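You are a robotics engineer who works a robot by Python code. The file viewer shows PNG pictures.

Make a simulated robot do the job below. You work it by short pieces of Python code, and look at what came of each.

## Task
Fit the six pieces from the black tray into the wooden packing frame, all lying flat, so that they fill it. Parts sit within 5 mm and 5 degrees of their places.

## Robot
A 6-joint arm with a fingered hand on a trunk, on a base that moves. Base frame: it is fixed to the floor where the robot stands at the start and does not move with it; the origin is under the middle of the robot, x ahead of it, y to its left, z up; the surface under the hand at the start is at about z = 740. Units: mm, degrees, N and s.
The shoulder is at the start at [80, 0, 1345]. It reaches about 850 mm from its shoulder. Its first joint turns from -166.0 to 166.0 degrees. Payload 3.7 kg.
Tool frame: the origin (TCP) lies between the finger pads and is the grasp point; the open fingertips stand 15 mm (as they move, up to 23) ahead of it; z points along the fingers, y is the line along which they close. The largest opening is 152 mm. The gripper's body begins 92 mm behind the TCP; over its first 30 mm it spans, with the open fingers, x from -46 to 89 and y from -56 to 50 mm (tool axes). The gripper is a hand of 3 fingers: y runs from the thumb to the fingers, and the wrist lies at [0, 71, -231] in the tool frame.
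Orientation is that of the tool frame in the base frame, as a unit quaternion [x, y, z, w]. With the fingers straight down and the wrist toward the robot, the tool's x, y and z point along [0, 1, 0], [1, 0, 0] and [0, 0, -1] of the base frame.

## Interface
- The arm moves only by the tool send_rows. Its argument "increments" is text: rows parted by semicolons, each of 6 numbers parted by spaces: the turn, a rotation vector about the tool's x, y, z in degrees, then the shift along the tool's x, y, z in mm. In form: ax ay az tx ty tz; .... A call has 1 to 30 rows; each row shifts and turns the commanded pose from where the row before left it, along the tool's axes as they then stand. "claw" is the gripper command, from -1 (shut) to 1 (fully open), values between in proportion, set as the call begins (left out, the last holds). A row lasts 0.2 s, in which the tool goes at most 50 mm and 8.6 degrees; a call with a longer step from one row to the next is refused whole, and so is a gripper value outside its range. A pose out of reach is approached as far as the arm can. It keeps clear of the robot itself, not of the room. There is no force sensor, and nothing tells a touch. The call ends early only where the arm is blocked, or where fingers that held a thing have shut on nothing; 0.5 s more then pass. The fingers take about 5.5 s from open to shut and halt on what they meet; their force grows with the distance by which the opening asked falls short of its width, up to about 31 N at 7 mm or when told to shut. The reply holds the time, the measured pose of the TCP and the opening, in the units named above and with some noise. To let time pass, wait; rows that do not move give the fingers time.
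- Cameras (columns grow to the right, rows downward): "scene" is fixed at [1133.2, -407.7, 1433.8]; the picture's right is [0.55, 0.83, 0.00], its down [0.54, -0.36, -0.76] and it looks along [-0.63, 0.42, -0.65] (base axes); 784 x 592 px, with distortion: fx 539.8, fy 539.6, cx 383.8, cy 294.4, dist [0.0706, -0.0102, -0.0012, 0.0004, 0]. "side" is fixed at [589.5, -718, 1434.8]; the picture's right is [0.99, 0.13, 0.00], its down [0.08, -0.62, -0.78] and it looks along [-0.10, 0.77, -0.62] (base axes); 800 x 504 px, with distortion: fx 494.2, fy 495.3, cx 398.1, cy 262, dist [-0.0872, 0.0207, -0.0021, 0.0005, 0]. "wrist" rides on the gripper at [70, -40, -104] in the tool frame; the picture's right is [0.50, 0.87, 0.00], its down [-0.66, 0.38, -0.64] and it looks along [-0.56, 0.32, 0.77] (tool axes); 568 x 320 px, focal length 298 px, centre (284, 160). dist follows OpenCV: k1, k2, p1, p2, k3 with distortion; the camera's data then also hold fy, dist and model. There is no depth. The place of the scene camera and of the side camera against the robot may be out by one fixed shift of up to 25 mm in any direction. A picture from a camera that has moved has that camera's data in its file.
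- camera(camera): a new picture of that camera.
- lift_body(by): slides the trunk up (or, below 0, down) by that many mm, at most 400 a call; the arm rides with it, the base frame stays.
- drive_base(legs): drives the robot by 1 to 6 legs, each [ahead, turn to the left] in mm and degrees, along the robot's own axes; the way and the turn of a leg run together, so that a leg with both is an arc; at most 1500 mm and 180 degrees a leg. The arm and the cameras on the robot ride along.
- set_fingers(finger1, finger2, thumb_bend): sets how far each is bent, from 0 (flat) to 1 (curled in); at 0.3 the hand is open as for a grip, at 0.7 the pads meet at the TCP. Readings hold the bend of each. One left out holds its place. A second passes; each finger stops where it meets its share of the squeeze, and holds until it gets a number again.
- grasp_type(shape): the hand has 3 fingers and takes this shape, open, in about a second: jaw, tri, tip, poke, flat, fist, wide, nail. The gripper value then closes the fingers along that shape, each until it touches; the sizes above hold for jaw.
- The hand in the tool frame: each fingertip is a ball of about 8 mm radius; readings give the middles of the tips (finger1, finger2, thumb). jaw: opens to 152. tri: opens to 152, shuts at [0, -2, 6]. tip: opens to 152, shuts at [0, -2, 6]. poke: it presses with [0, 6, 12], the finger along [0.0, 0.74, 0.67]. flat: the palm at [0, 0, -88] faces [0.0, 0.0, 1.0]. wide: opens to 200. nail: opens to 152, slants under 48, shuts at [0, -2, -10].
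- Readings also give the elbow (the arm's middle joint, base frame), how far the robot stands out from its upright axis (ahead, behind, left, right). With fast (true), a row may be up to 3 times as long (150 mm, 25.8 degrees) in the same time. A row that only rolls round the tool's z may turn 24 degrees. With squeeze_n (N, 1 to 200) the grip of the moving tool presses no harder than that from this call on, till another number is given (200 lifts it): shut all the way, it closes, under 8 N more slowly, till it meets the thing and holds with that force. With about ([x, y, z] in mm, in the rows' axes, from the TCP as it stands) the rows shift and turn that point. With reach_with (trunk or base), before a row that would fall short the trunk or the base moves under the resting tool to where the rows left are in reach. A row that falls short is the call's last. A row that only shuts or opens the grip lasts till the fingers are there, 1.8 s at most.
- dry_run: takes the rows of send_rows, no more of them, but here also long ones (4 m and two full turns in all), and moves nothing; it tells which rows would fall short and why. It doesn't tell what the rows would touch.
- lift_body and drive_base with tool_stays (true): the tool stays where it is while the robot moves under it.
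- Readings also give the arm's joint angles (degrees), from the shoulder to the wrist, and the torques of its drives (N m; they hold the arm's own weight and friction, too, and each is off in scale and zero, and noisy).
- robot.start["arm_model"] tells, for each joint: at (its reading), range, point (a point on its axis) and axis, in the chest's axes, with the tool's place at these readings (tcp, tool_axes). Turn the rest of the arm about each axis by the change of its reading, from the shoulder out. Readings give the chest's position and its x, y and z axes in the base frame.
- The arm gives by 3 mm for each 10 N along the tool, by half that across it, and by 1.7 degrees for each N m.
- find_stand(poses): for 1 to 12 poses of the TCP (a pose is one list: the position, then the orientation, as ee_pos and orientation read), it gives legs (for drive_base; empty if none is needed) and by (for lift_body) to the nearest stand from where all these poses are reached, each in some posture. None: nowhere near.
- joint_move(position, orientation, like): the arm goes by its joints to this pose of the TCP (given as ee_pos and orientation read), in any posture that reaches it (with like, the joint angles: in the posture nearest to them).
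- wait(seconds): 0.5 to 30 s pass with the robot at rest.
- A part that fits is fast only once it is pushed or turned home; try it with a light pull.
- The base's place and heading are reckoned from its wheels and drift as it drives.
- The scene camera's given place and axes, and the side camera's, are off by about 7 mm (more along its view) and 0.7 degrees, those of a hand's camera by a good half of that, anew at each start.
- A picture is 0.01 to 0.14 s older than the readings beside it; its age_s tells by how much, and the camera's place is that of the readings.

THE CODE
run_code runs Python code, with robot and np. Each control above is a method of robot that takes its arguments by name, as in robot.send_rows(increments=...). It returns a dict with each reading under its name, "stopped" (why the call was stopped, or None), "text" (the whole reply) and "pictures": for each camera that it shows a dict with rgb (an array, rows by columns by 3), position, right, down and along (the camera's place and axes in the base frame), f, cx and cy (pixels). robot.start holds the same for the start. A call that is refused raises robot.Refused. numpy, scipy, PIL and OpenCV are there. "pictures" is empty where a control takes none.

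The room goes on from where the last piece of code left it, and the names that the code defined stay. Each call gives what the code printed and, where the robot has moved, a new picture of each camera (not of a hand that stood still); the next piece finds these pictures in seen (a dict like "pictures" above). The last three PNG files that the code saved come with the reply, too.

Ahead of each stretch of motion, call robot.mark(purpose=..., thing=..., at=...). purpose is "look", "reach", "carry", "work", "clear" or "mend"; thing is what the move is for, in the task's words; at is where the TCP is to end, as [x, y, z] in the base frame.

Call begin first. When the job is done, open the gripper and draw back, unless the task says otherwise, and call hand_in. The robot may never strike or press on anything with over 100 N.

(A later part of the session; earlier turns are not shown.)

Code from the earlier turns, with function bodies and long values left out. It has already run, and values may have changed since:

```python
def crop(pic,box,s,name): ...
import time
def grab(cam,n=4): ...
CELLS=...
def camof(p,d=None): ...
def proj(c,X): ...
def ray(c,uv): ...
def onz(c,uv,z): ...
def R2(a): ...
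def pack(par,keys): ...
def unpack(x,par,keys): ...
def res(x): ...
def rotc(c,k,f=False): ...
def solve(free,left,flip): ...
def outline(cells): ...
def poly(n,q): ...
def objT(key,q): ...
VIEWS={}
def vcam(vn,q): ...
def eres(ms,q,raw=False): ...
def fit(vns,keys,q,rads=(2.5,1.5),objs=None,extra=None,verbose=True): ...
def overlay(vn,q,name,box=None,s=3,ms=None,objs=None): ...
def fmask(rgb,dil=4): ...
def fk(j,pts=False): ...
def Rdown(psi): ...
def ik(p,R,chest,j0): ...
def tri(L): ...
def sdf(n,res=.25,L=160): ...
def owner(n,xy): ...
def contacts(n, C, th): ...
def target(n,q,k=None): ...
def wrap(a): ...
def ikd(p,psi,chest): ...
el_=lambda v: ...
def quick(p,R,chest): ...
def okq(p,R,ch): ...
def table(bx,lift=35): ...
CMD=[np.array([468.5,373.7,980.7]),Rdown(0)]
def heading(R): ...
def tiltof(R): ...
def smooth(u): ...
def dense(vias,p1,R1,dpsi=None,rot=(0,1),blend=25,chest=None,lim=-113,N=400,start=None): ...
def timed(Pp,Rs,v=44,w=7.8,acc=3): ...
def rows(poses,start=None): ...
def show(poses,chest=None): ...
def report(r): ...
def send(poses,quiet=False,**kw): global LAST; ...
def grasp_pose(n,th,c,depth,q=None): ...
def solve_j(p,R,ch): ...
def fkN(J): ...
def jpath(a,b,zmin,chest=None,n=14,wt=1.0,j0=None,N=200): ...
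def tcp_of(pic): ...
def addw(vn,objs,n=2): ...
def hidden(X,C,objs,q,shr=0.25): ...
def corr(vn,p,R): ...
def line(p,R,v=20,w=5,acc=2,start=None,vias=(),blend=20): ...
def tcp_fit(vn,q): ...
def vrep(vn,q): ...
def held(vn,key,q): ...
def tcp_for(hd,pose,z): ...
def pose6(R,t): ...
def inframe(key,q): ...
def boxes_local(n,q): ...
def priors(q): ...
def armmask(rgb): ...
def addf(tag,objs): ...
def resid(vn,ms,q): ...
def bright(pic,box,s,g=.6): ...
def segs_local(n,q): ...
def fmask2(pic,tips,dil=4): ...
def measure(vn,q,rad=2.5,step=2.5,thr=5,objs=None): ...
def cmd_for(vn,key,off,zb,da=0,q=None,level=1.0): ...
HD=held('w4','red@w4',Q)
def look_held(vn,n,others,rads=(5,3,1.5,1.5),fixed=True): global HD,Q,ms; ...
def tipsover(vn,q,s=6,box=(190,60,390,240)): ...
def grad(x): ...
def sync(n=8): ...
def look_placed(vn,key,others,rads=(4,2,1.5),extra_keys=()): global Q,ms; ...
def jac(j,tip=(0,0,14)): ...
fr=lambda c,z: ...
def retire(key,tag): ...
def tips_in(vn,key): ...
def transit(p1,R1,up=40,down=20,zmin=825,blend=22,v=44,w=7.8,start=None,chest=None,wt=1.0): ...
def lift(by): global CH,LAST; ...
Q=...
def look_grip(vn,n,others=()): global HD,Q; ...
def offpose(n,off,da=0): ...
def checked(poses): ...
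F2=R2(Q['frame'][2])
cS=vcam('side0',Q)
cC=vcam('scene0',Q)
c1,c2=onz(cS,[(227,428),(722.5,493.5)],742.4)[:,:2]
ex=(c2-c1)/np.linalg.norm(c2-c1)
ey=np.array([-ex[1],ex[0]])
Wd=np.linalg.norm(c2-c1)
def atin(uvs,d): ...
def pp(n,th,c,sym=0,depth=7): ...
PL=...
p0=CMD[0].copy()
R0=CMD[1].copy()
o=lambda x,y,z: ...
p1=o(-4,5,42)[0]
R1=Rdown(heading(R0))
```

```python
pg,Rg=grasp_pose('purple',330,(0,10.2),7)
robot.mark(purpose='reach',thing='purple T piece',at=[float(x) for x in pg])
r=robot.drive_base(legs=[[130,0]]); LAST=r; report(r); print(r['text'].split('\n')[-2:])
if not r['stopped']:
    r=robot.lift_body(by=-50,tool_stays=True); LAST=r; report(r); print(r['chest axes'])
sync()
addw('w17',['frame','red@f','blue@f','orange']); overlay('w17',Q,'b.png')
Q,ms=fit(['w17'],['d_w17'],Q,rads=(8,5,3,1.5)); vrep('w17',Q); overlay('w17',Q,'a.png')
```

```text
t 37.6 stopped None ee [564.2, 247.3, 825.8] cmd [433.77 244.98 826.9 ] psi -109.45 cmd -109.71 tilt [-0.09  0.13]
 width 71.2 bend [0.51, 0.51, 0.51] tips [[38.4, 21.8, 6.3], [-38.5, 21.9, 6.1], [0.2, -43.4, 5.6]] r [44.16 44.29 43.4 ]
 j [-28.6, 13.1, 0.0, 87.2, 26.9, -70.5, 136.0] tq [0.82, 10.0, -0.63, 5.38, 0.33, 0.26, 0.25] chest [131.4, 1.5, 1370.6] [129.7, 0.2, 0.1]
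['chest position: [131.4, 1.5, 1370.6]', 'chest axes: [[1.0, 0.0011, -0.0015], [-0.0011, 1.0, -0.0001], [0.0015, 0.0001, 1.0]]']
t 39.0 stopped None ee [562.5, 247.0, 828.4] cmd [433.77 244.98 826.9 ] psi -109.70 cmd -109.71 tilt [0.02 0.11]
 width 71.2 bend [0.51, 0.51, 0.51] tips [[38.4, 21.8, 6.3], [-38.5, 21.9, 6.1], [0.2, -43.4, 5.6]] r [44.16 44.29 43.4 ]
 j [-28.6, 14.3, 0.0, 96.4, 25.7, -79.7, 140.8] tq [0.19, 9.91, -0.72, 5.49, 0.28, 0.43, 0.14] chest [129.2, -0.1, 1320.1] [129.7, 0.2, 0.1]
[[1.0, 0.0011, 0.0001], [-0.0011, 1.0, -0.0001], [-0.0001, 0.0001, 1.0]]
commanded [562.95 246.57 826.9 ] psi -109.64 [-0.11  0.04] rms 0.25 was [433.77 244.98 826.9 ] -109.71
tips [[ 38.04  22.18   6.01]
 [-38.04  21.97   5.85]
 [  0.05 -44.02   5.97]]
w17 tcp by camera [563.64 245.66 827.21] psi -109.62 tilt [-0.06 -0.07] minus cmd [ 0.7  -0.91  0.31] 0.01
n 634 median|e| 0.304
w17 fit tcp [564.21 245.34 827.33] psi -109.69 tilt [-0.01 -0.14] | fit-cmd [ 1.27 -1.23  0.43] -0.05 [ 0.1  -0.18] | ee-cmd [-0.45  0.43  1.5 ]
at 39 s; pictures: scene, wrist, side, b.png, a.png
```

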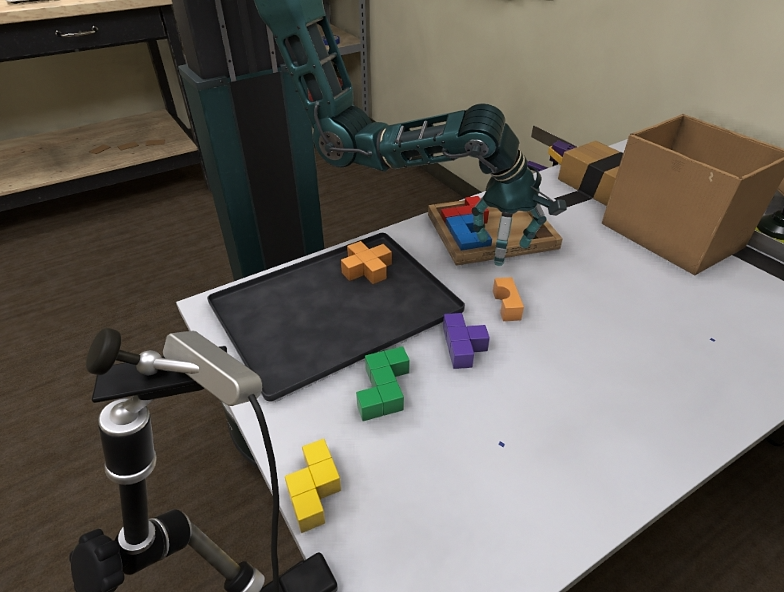

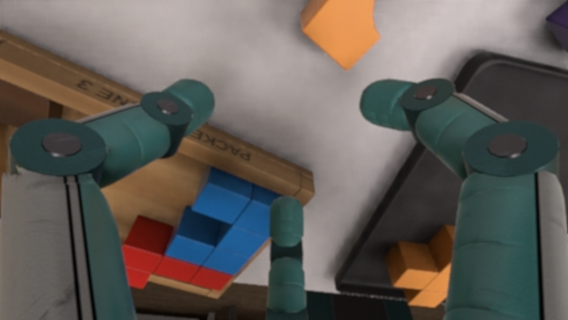

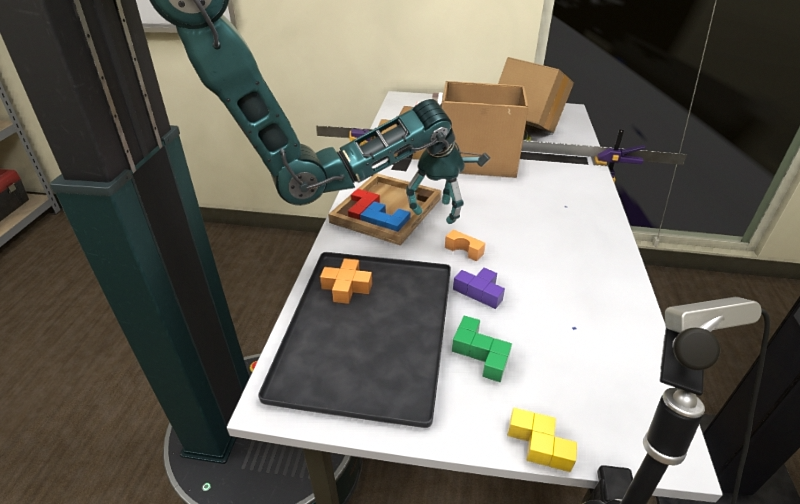

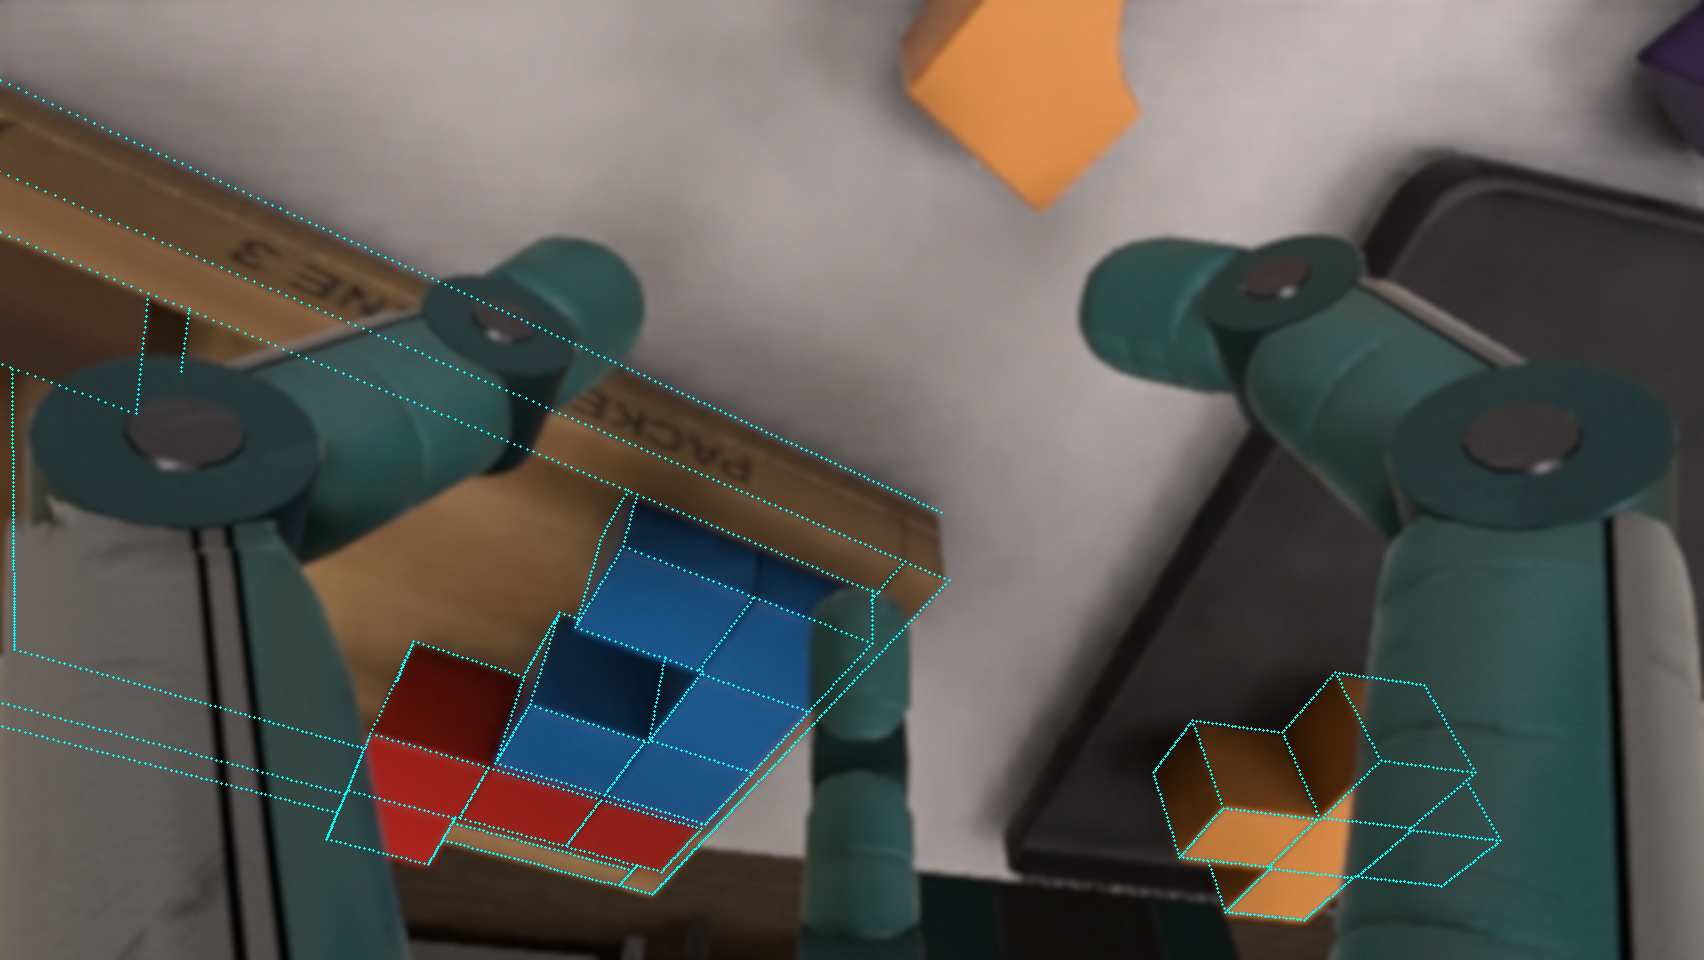

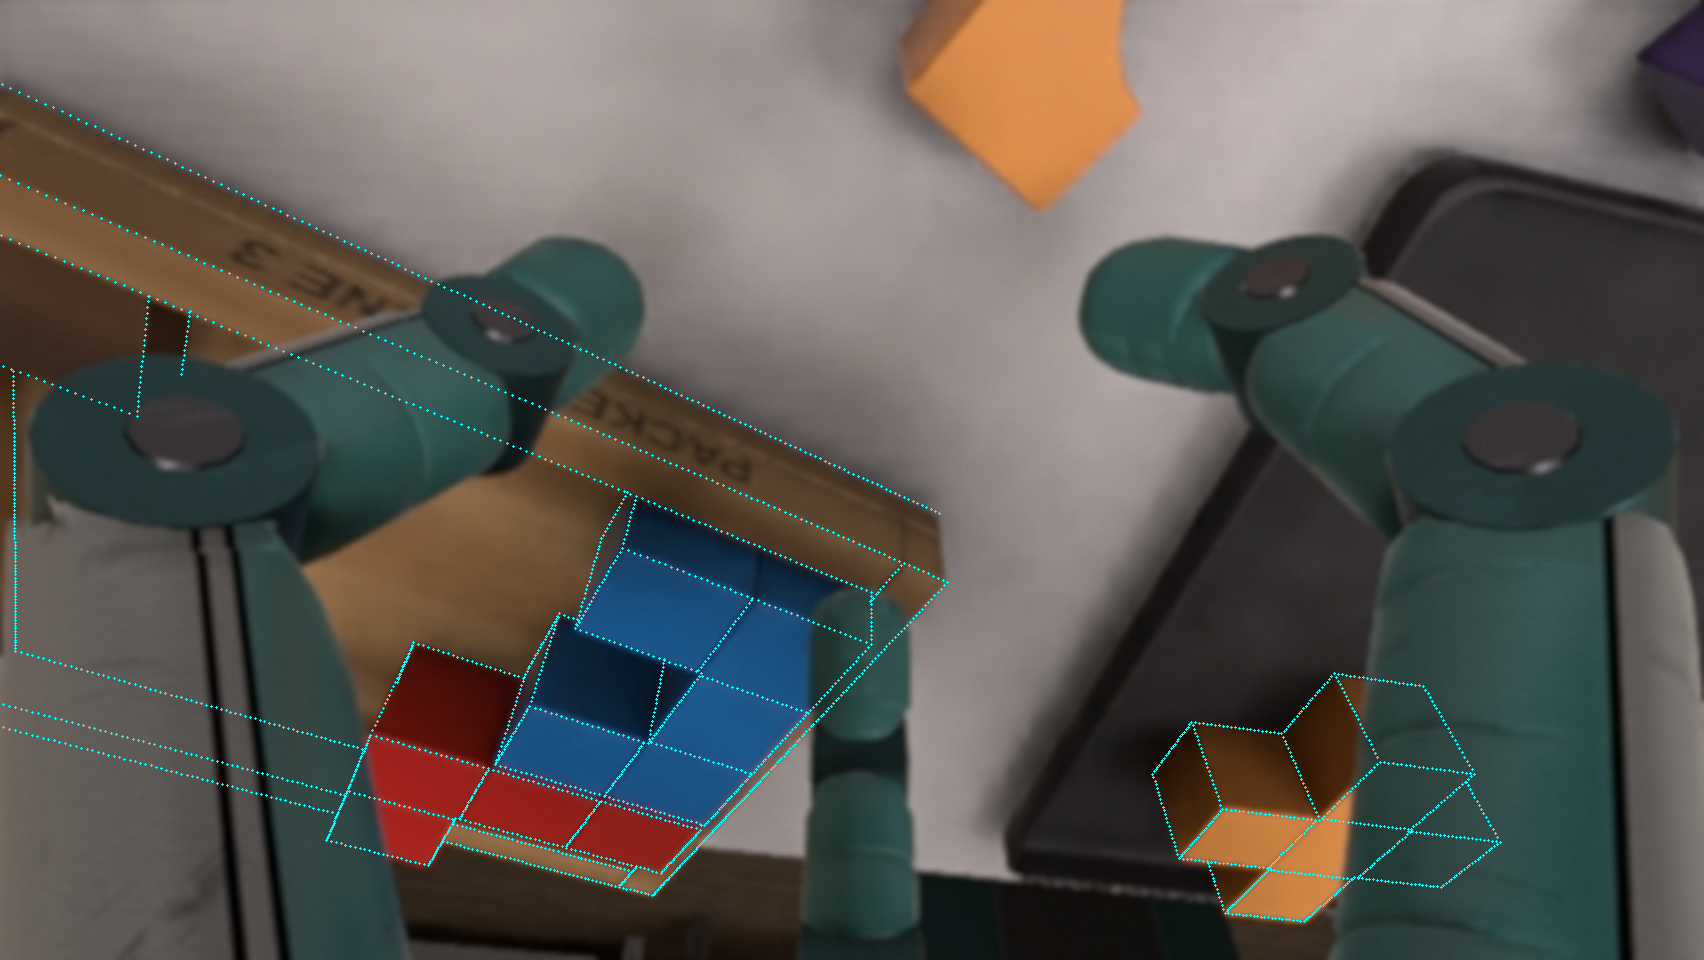

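```python
CH=np.array([129.7,0,1320.1])
t=time.time(); Q,ms=fit(list(VIEWS),list(Q),Q,rads=(1.5,),verbose=False); print(time.time()-t)
for k in('cell','H','gap','gapb','fdim','fblk','zt','ztray','wrist','frame'): print(k,Q[k])
for k in('red@f','blue@f'): inframe(k,Q)
pg,Rg=grasp_pose('purple',330,(0,10.2),7)
poses=transit(pg+[0,0,28],Rg,up=0,down=5,zmin=808)
if checked(poses+line(pg,Rg,start=poses[-1])):
    send(poses)
    addw('w18',['purple','green']); Q,ms=fit(['w18'],['d_w18'],Q,rads=(8,4,2,1.5)); vrep('w18',Q); tips_in('w18','purple'); overlay('w18',Q,'a.png')
```

```text
25.870899438858032
cell [34.02]
H [32.68]
gap [1.03]
gapb [0.7]
fdim [ 85.58 102.57  13.62  26.59]
fblk [ 9.62 26.59 34.2  34.21 68.23]
zt [742.57]
ztray [3.21]
wrist [-1.98 -1.84 -0.84  0.5  -0.02 -0.01]
frame [431.17 351.13 -20.19]
red@f off its place (frame axes) [-1.48 -1.1 ] angle -0.06 bottom over table 9.6 tilt 
blue@f off its place (frame axes) [-0.4  -1.05] angle 0.06 bottom over table 9.6 tilt 
every row is in reach
t 41.6 stopped None ee [666.2, 73.9, 801.4] cmd [667.26  72.79 802.25] psi -58.57 cmd -58.48 tilt [-0.08 -0.14]
 width 71.3 bend [0.51, 0.51, 0.51] tips [[38.4, 21.8, 6.3], [-38.5, 21.9, 6.1], [0.2, -43.4, 5.6]] r [44.16 44.29 43.4 ]
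 j [-1.4, 36.7, 0.0, 53.1, 35.9, -108.5, 65.9] tq [0.26, 13.17, -0.24, 5.56, 0.38, -0.31, 0.24] chest [129.6, -0.2, 1320.2] [129.7, 0.2, 0.1]
w18 tcp by camera [667.2   72.04 802.04] psi -58.57 tilt [ 0.01 -0.23] minus cmd [-0.06 -0.76 -0.21] -0.09
n 580 median|e| 0.228
w18 fit tcp [668.88  72.4  802.89] psi -58.43 tilt [ 0.23 -0.28] | fit-cmd [ 1.61 -0.39  0.65] 0.05 [ 0.23 -0.28] | ee-cmd [-1.06  1.11 -0.85]
tips in purple [[39.7, 33.0, 21.6], [1.4, -33.6, 21.3], [-35.9, 32.5, 22.1]]
at 42 s; pictures: scene, wrist, side, a.png
```

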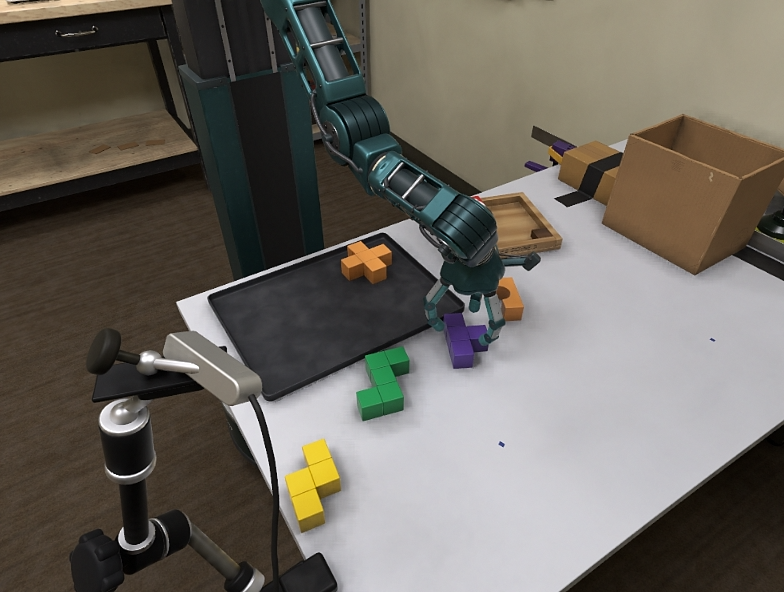

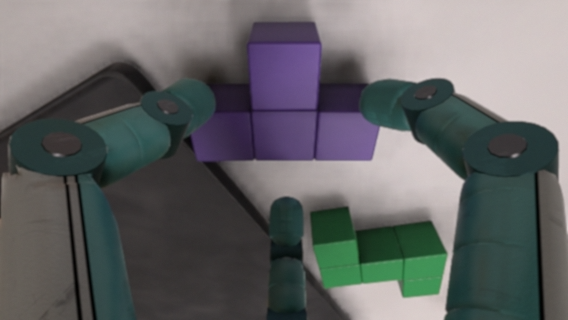

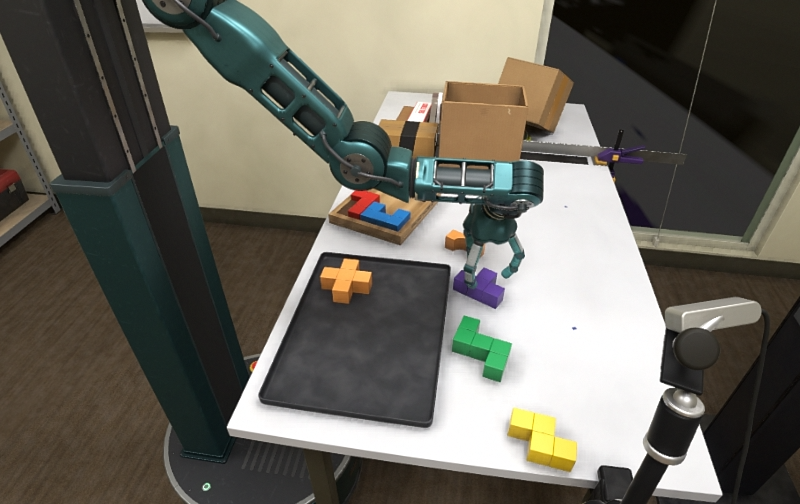

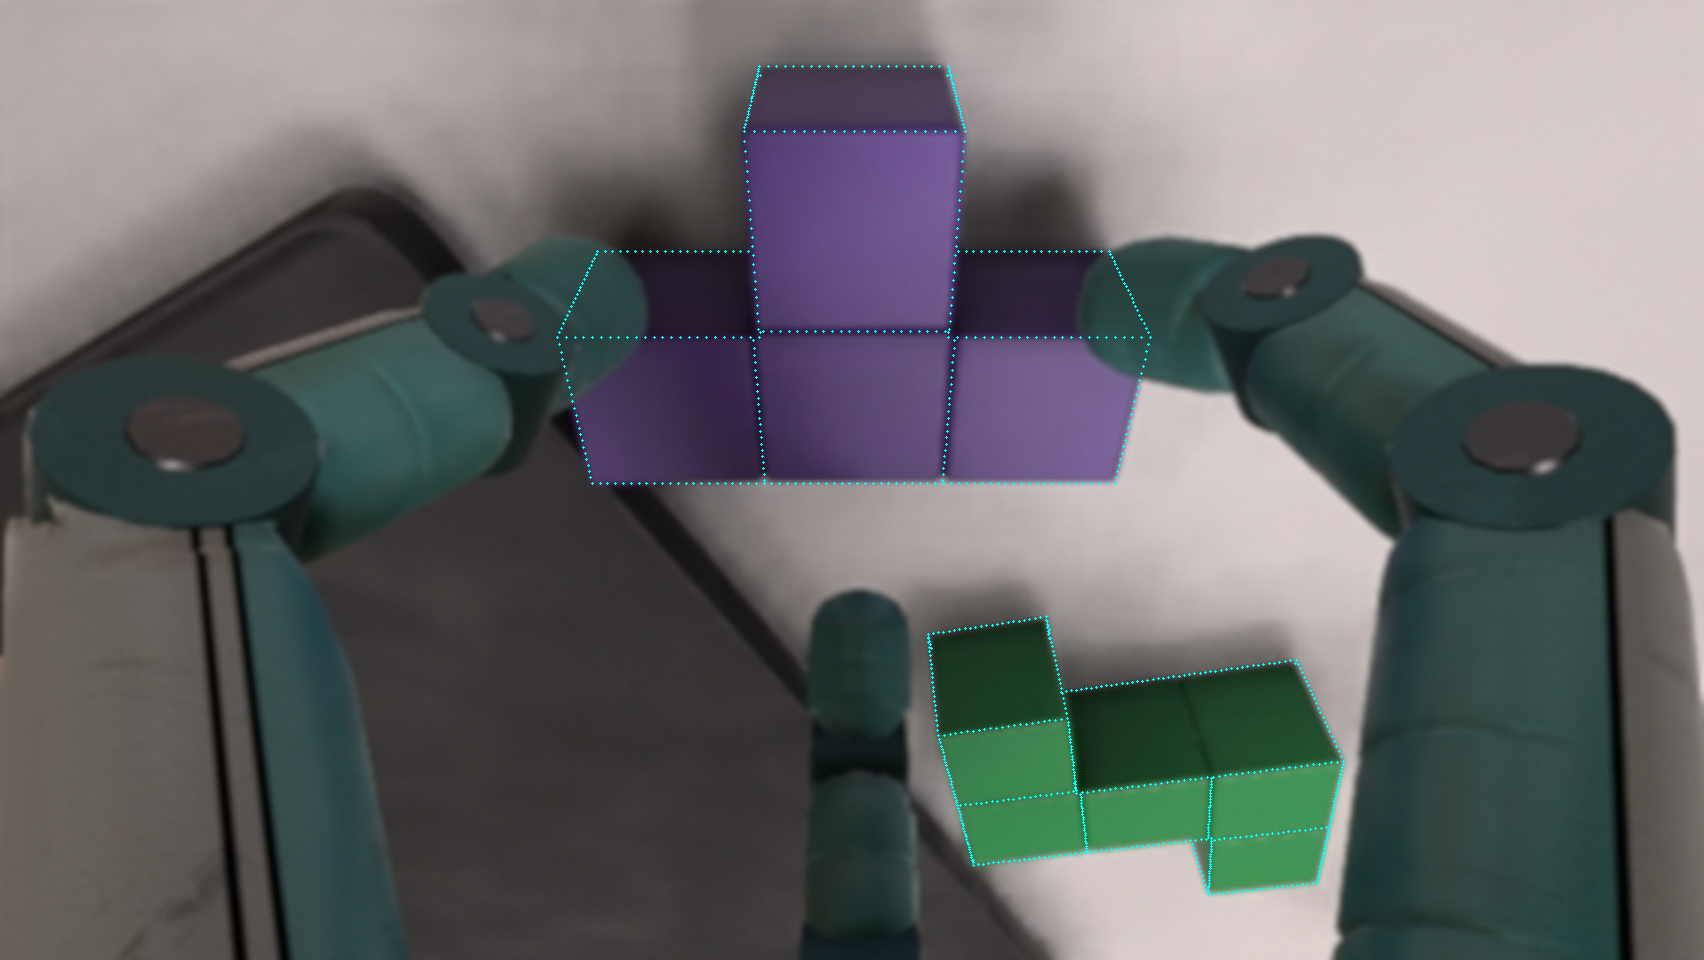

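```python
e=tcp_fit('w18',Q)[0]-CMD[0]; pc=pg-0.8*e+[0,0,-.3]
send(line(pc,Rg,v=14),quiet=True)
r=send([(pc,Rg)],claw=-0.63,squeeze_n=14)
look_grip('w19','purple',['green'])
ztop=Q['zt'][0]+Q['fdim'][3]
p1,R1=tcp_for(HD,offpose('purple',(1.5,-1.5)),ztop+8); p1=p1-[1.2,-.6,0]; print(p1,heading(R1),np.degrees(tiltof(R1)))
poses=transit(p1,R1,up=42,down=12,zmin=822); show(poses); checked(poses)
```

```text
t 44.2 stopped None ee [665.5, 73.2, 772.7] cmd [665.97  73.11 773.43] psi -58.68 cmd -58.48 tilt [-0.08 -0.14]
 width 43.7 bend [0.61, 0.58, 0.59] tips [[23.1, 13.3, 4.6], [-27.0, 16.6, 5.4], [0.0, -25.8, 5.5]] r [26.66 31.69 25.8 ]
 j [-1.4, 37.8, 0.0, 44.7, 34.8, -102.5, 61.6] tq [0.1, 14.12, -0.57, 5.14, 0.43, -0.38, 0.2] chest [129.6, -0.2, 1320.2] [129.7, 0.2, 0.1]
w19 tcp by camera [664.85  71.92 771.74] psi -58.54 tilt [ 0.07 -0.12] minus cmd [-1.13 -1.18 -1.69] -0.06
purple@w19 [662.49  63.56 -27.85 742.27   1.23  -2.03] +- [0.35 0.51 0.17 0.42 0.18 0.21]
n 411 median|e| 0.156
w19 fit tcp [666.3   71.13 772.61] psi -58.43 tilt [-0.14 -0.33] | fit-cmd [ 0.32 -1.98 -0.81] 0.05 [-0.14 -0.33] | ee-cmd [-0.47  0.09 -0.73]
moved by the grip [ 0.09 -0.27  0.63 -0.3   1.23 -2.03]
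tips in purple@w19 [[23.6, 22.5, -8.1], [1.0, -22.3, -6.9], [-21.8, 22.5, -8.3]]
[424.54 432.57 807.18] 129.2415812723904 [ 1.59 -1.51 -0.  ]
[666.  73. 782.] psi -58 tilt 0.0 [  26. -105.   63. 1071.   38.   47.]
[666.  73. 800.] psi -58 tilt 0.0 [  35. -108.   66. 1068.   37.   53.]
[667.  84. 817.] psi -55 tilt 0.2 [  38. -112.   66. 1072.   38.   54.]
[668. 105. 820.] psi -49 tilt 0.5 [  30. -113.   62. 1083.   40.   50.]
[668. 129. 822.] psi -41 tilt 0.5 [  22. -113.   57. 1096.   43.   45.]
[665. 153. 822.] psi -33 tilt 0.4 [  16. -113.   51. 1108.   46.   40.]
[660. 174. 822.] psi -25 tilt 0.4 [  11. -113.   45. 1118.   48.   35.]
[653. 193. 822.] psi -18 tilt 0.7 [   8. -113.   40. 1126.   50.   32.]
[646. 211. 822.] psi -10 tilt 1.2 [   5. -113.   34. 1134.   51.   29.]
[639. 228. 822.] psi -2 tilt 1.7 [   4. -113.   29. 1140.   52.   26.]
[631. 244. 822.] psi 6 tilt 2.3 [   3. -113.   23. 1144.   53.   25.]
[623. 259. 822.] psi 13 tilt 2.7 [   2. -113.   18. 1148.   54.   23.]
[614. 273. 822.] psi 21 tilt 3.1 [   2. -113.   12. 1150.   54.   22.]
[605. 287. 822.] psi 29 tilt 3.4 [   2. -113.    7. 1152.   55.   22.]
[595. 300. 822.] psi 37 tilt 3.6 [   1. -113.    1. 1152.   55.   21.]
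[585. 313. 822.] psi 44 tilt 3.5 [   1. -113.   -4. 1152.   55.   21.]
[574. 325. 822.] psi 52 tilt 3.3 [   2. -113.  -10. 1151.   55.   22.]
[563. 336. 822.] psi 60 tilt 2.9 [   2. -113.  -15. 1149.   54.   23.]
[550. 348. 822.] psi 68 tilt 2.5 [   2. -113.  -20. 1146.   54.   24.]
[537. 360. 822.] psi 75 tilt 2.0 [   3. -113.  -26. 1142.   53.   26.]
[523. 371. 822.] psi 83 tilt 1.6 [   5. -113.  -32. 1136.   52.   28.]
[508. 382. 822.] psi 91 tilt 1.1 [   7. -113.  -37. 1129.   50.   31.]
[492. 393. 822.] psi 99 tilt 0.8 [  10. -113.  -43. 1121.   49.   34.]
[476. 404. 822.] psi 106 tilt 0.7 [  14. -112.  -48. 1112.   47.   38.]
[459. 414. 822.] psi 114 tilt 0.8 [  19. -112.  -54. 1102.   45.   42.]
[445. 422. 821.] psi 120 tilt 1.2 [  23. -111.  -58. 1094.   43.   46.]
[434. 428. 819.] psi 125 tilt 1.7 [  27. -110.  -61. 1087.   41.   48.]
[427. 431. 815.] psi 128 tilt 2.0 [  28. -108.  -62. 1084.   41.   49.]
[425. 433. 807.] psi 129 tilt 2.2 [  26. -106.  -62. 1084.   41.   47.]
every row is in reach
at 44 s; pictures: scene, wrist, side, a.png
```

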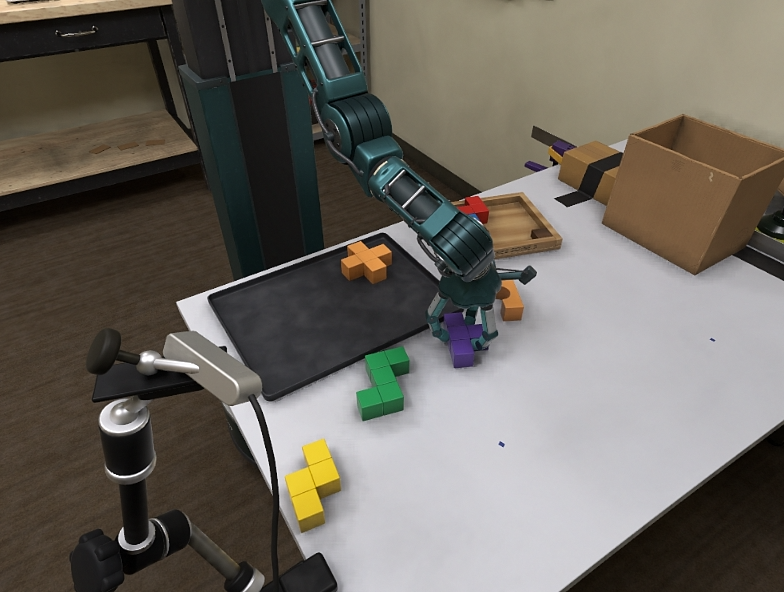

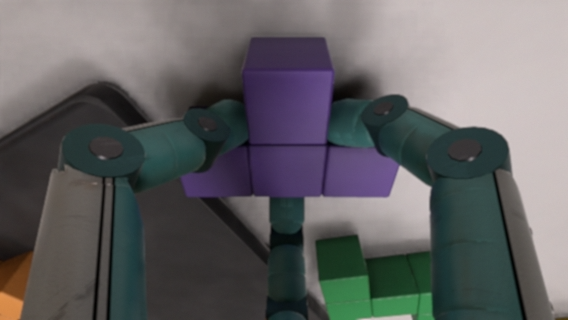

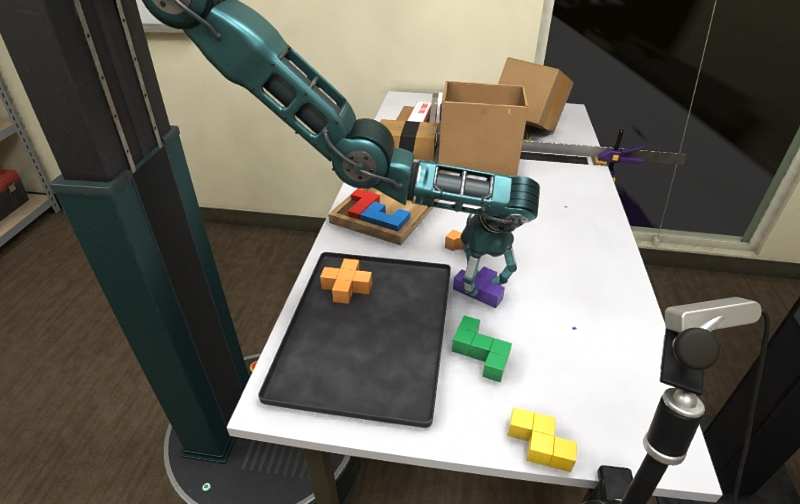

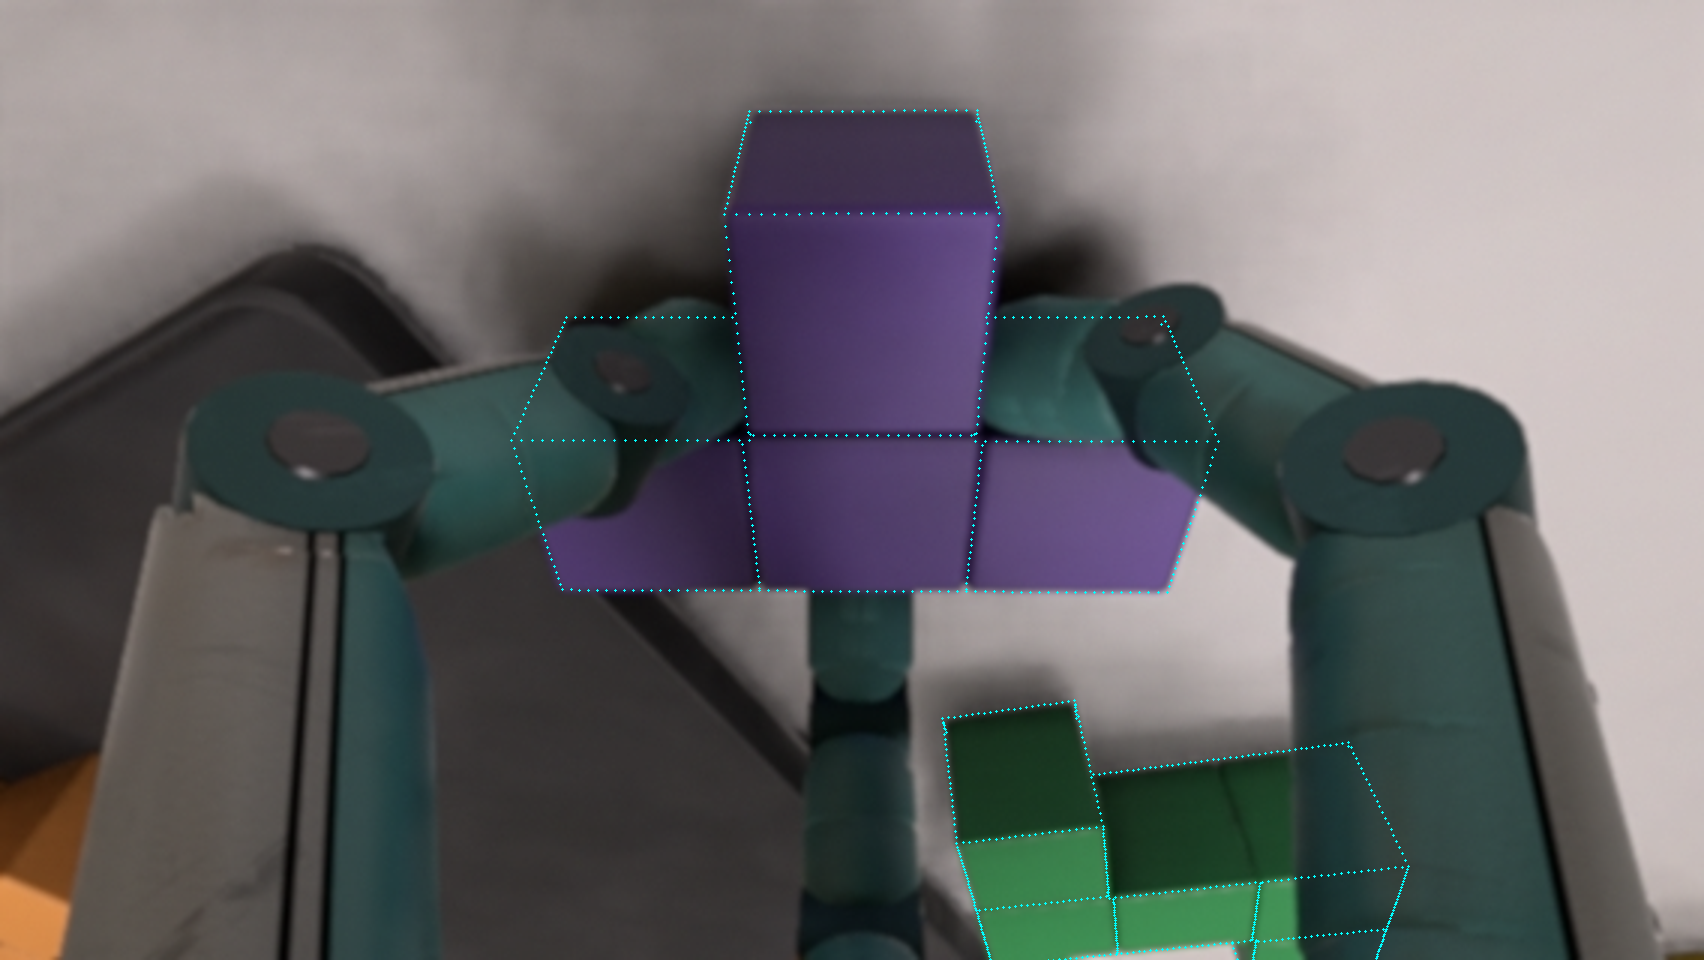

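```python
cS=vcam('side0',Q); cC=vcam('scene0',Q); arch=tri([(cS,(485,242.8)),(cC,(523.75,306.5))]); print('arch top',arch)
if arch[2]<781:
    robot.mark(purpose='carry',thing='purple T piece',at=[float(x) for x in p1-[0,0,22]])
    r=send(poses)
    if not r['stopped']: look_held('w20','purple',['frame','red@f','blue@f'],rads=(8,5,3,1.5,1.5)); tips_in('w20','purple@w20'); resid('w20',ms,Q)
```

```text
arch top [674.89 203.82 774.66]
t 50.5 stopped None ee [424.3, 431.9, 806.8] cmd [424.54 432.57 807.18] psi 129.15 cmd 129.24 tilt [ 1.73 -1.45]
 width 42.3 bend [0.61, 0.58, 0.6] tips [[23.1, 13.3, 4.6], [-27.0, 16.6, 5.4], [0.0, -25.8, 5.5]] r [26.66 31.69 25.8 ]
 j [-71.1, 40.1, 0.0, 48.1, -35.6, -106.8, -62.2] tq [0.38, 15.74, -0.72, 4.45, -0.54, -0.39, 0.13] chest [130.0, -0.1, 1319.6] [129.7, 0.2, 0.1]
w20 tcp by camera [424.14 433.26 807.28] psi 129.21 tilt [ 1.68 -1.39] minus cmd [-0.4   0.69  0.1 ] -0.03
purple@w20 [430.08 441.64 159.66 776.14   1.69  -1.02] +- [0.22 0.24 0.17 0.23 0.22 0.19]
n 1151 median|e| 0.152
w20 fit tcp [426.04 432.59 806.1 ] psi 129.22 tilt [ 1.55 -1.73] | fit-cmd [ 1.5   0.02 -1.08] -0.02 [-0.03 -0.22] | ee-cmd [-0.24 -0.67 -0.38]
slip in hand [-0.32  0.1  -0.04] [-0.83 -1.71  0.16]
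purple@w20 off its place (frame axes) [ 1.74 -0.47] angle -0.15 bottom over table 33.3 tilt [ 1.69 -1.02]
tips in purple@w20 [[23.6, 22.0, -7.3], [1.0, -22.8, -7.7], [-21.9, 21.9, -7.6]]
purple@w20 [(0, 't', 50, 0.05), (3, 't', 12, 0.01), (6, 't', 3, -0.13), (8, 'v', 2, 0.66), (9, 't', 3, -0.18), (10, 'b', 1, -0.76), (12, 't', 35, -0.05), (13, 'b', 29, 0.35), (14, 'v', 11, -0.29), (15, 't', 15, -0.05), (16, 'b', 1, 0.0), (17, 'v', 11, 1.13), (18, 't', 2, -0.02), (19, 'b', 6, 0.11), (21, 't', 7, -0.03), (23, 'v', 5, -0.04), (24, 'l', 18, -0.16), (25, 'l', 28, -0.03), (26, 'l', 18, 0.22)]
frame [(4, 'ot', 15, 0.76), (5, 'it', 20, -0.06), (7, 'ib', 1, 0.5), (12, 'ot', 13, 0.18), (13, 'it', 13, -0.47), (15, 'ib', 8, 0.14), (20, 'kt', 24, 0.04), (21, 'kb', 22, -0.24), (22, 'kt', 10, -0.76), (23, 'kb', 15, 0.25)]
at 51 s; pictures: scene, wrist, side, a.png
```

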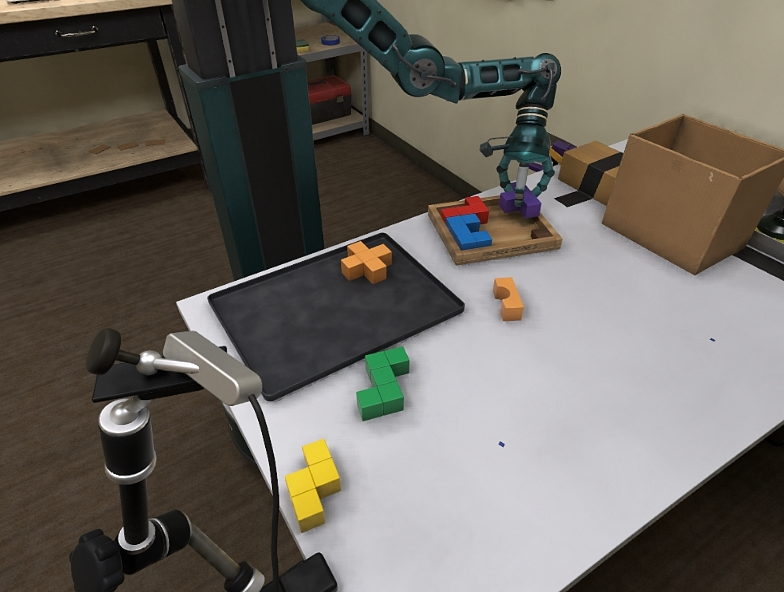

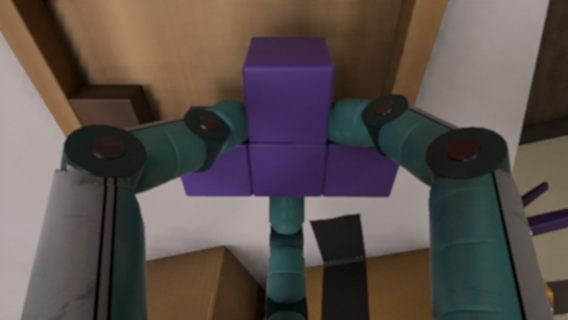

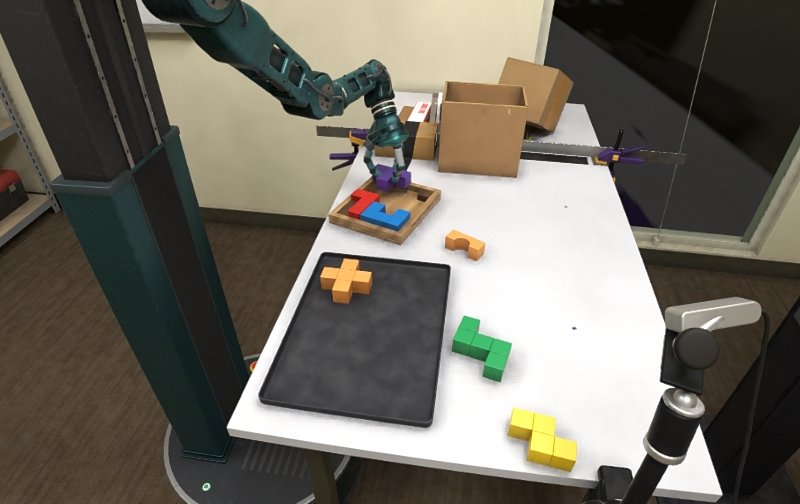

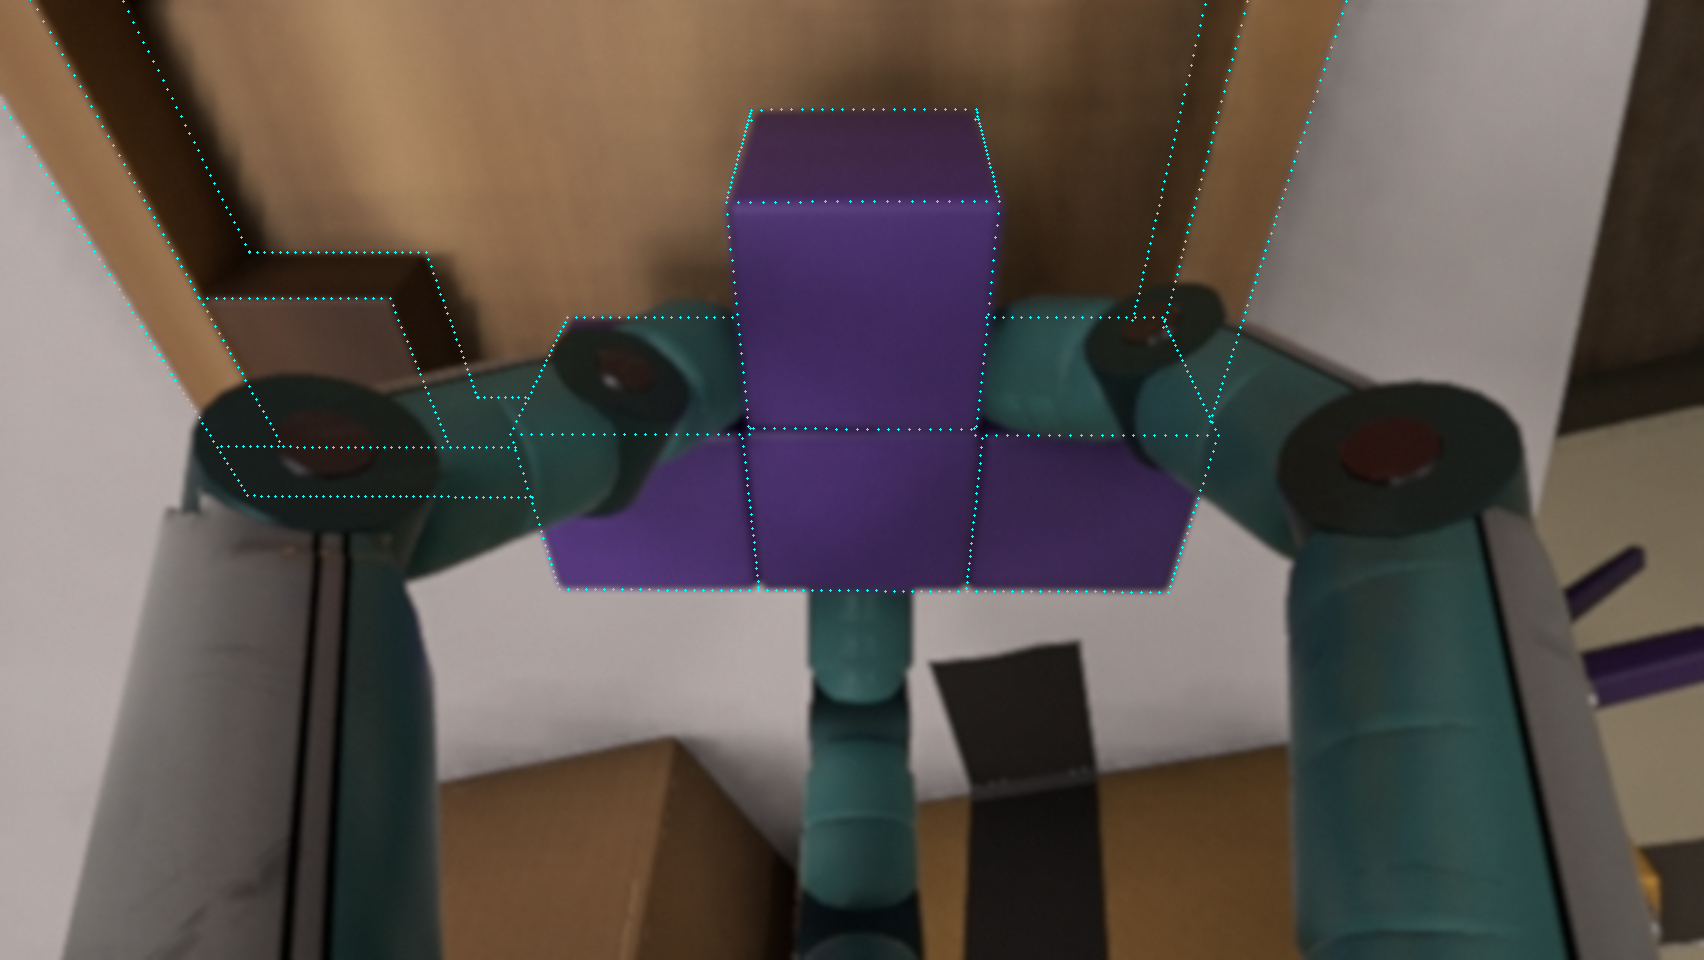

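```python
pa,Ra=cmd_for('w20','purple@w20',(1.0,-0.9),29.5); pb,Rb=cmd_for('w20','purple@w20',(0.3,-0.1),14.5)
r=send([(pa,Ra)]+line(pb,Rb,v=5,start=(pa,Ra)))
if not r['stopped']:
    look_held('w21','purple',['frame','red@f','blue@f']); tips_in('w21','purple@w21')
    q,_=fit(['scene21','side21'],['purple@w21'],Q,rads=(2,1.5),objs=['purple@w21'],extra=lambda q:(q['purple@w21'][2:]-Q['purple@w21'][2:])/[.3,1,.3,.3]); inframe('purple@w21',q)
```

```text
t 52.2 stopped None ee [424.5, 434.7, 787.8] cmd [423.85 434.31 788.43] psi 129.37 cmd 129.40 tilt [ 0.22 -0.28]
 width 43.0 bend [0.61, 0.58, 0.59] tips [[23.1, 13.3, 4.6], [-27.0, 16.6, 5.4], [0.0, -25.8, 5.5]] r [26.66 31.69 25.8 ]
 j [-70.9, 45.3, 0.0, 33.3, -34.0, -100.2, -57.8] tq [0.8, 15.29, -0.59, 5.08, -0.66, -0.31, 0.31] chest [130.0, -0.2, 1319.6] [129.7, 0.2, 0.1]
w21 tcp by camera [424.43 433.81 786.1 ] psi 129.25 tilt [ 0.02 -0.35] minus cmd [ 0.59 -0.5  -2.32] -0.15
purple@w21 [429.57 443.2  159.8  757.07   0.01   0.02] +- [0.16 0.23 0.15 0.2  0.2  0.19]
n 1127 median|e| 0.134
w21 fit tcp [426.16 435.07 787.19] psi 129.24 tilt [ 0.3  -0.58] | fit-cmd [ 2.31  0.76 -1.24] -0.16 [ 0.41 -0.09] | ee-cmd [ 0.65  0.39 -0.63]
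slip in hand [ 0.18 -0.19 -0.11] [ 0.4   0.19 -0.13]
purple@w21 off its place (frame axes) [0.75 0.81] angle -0.01 bottom over table 14.5 tilt [0.01 0.02]
tips in purple@w21 [[23.6, 21.9, -7.5], [0.9, -22.9, -7.7], [-21.9, 21.9, -8.0]]
purple@w21 [429.31 443.5  159.8  756.96   0.03   0.04] +- [0.7  1.   0.28 0.68 0.29 0.28]
n 86 median|e| 0.154
purple@w21 off its place (frame axes) [0.39 1.01] angle -0.01 bottom over table 14.4 tilt [0.03 0.04]
at 52 s; pictures: scene, wrist, side, a.png
```

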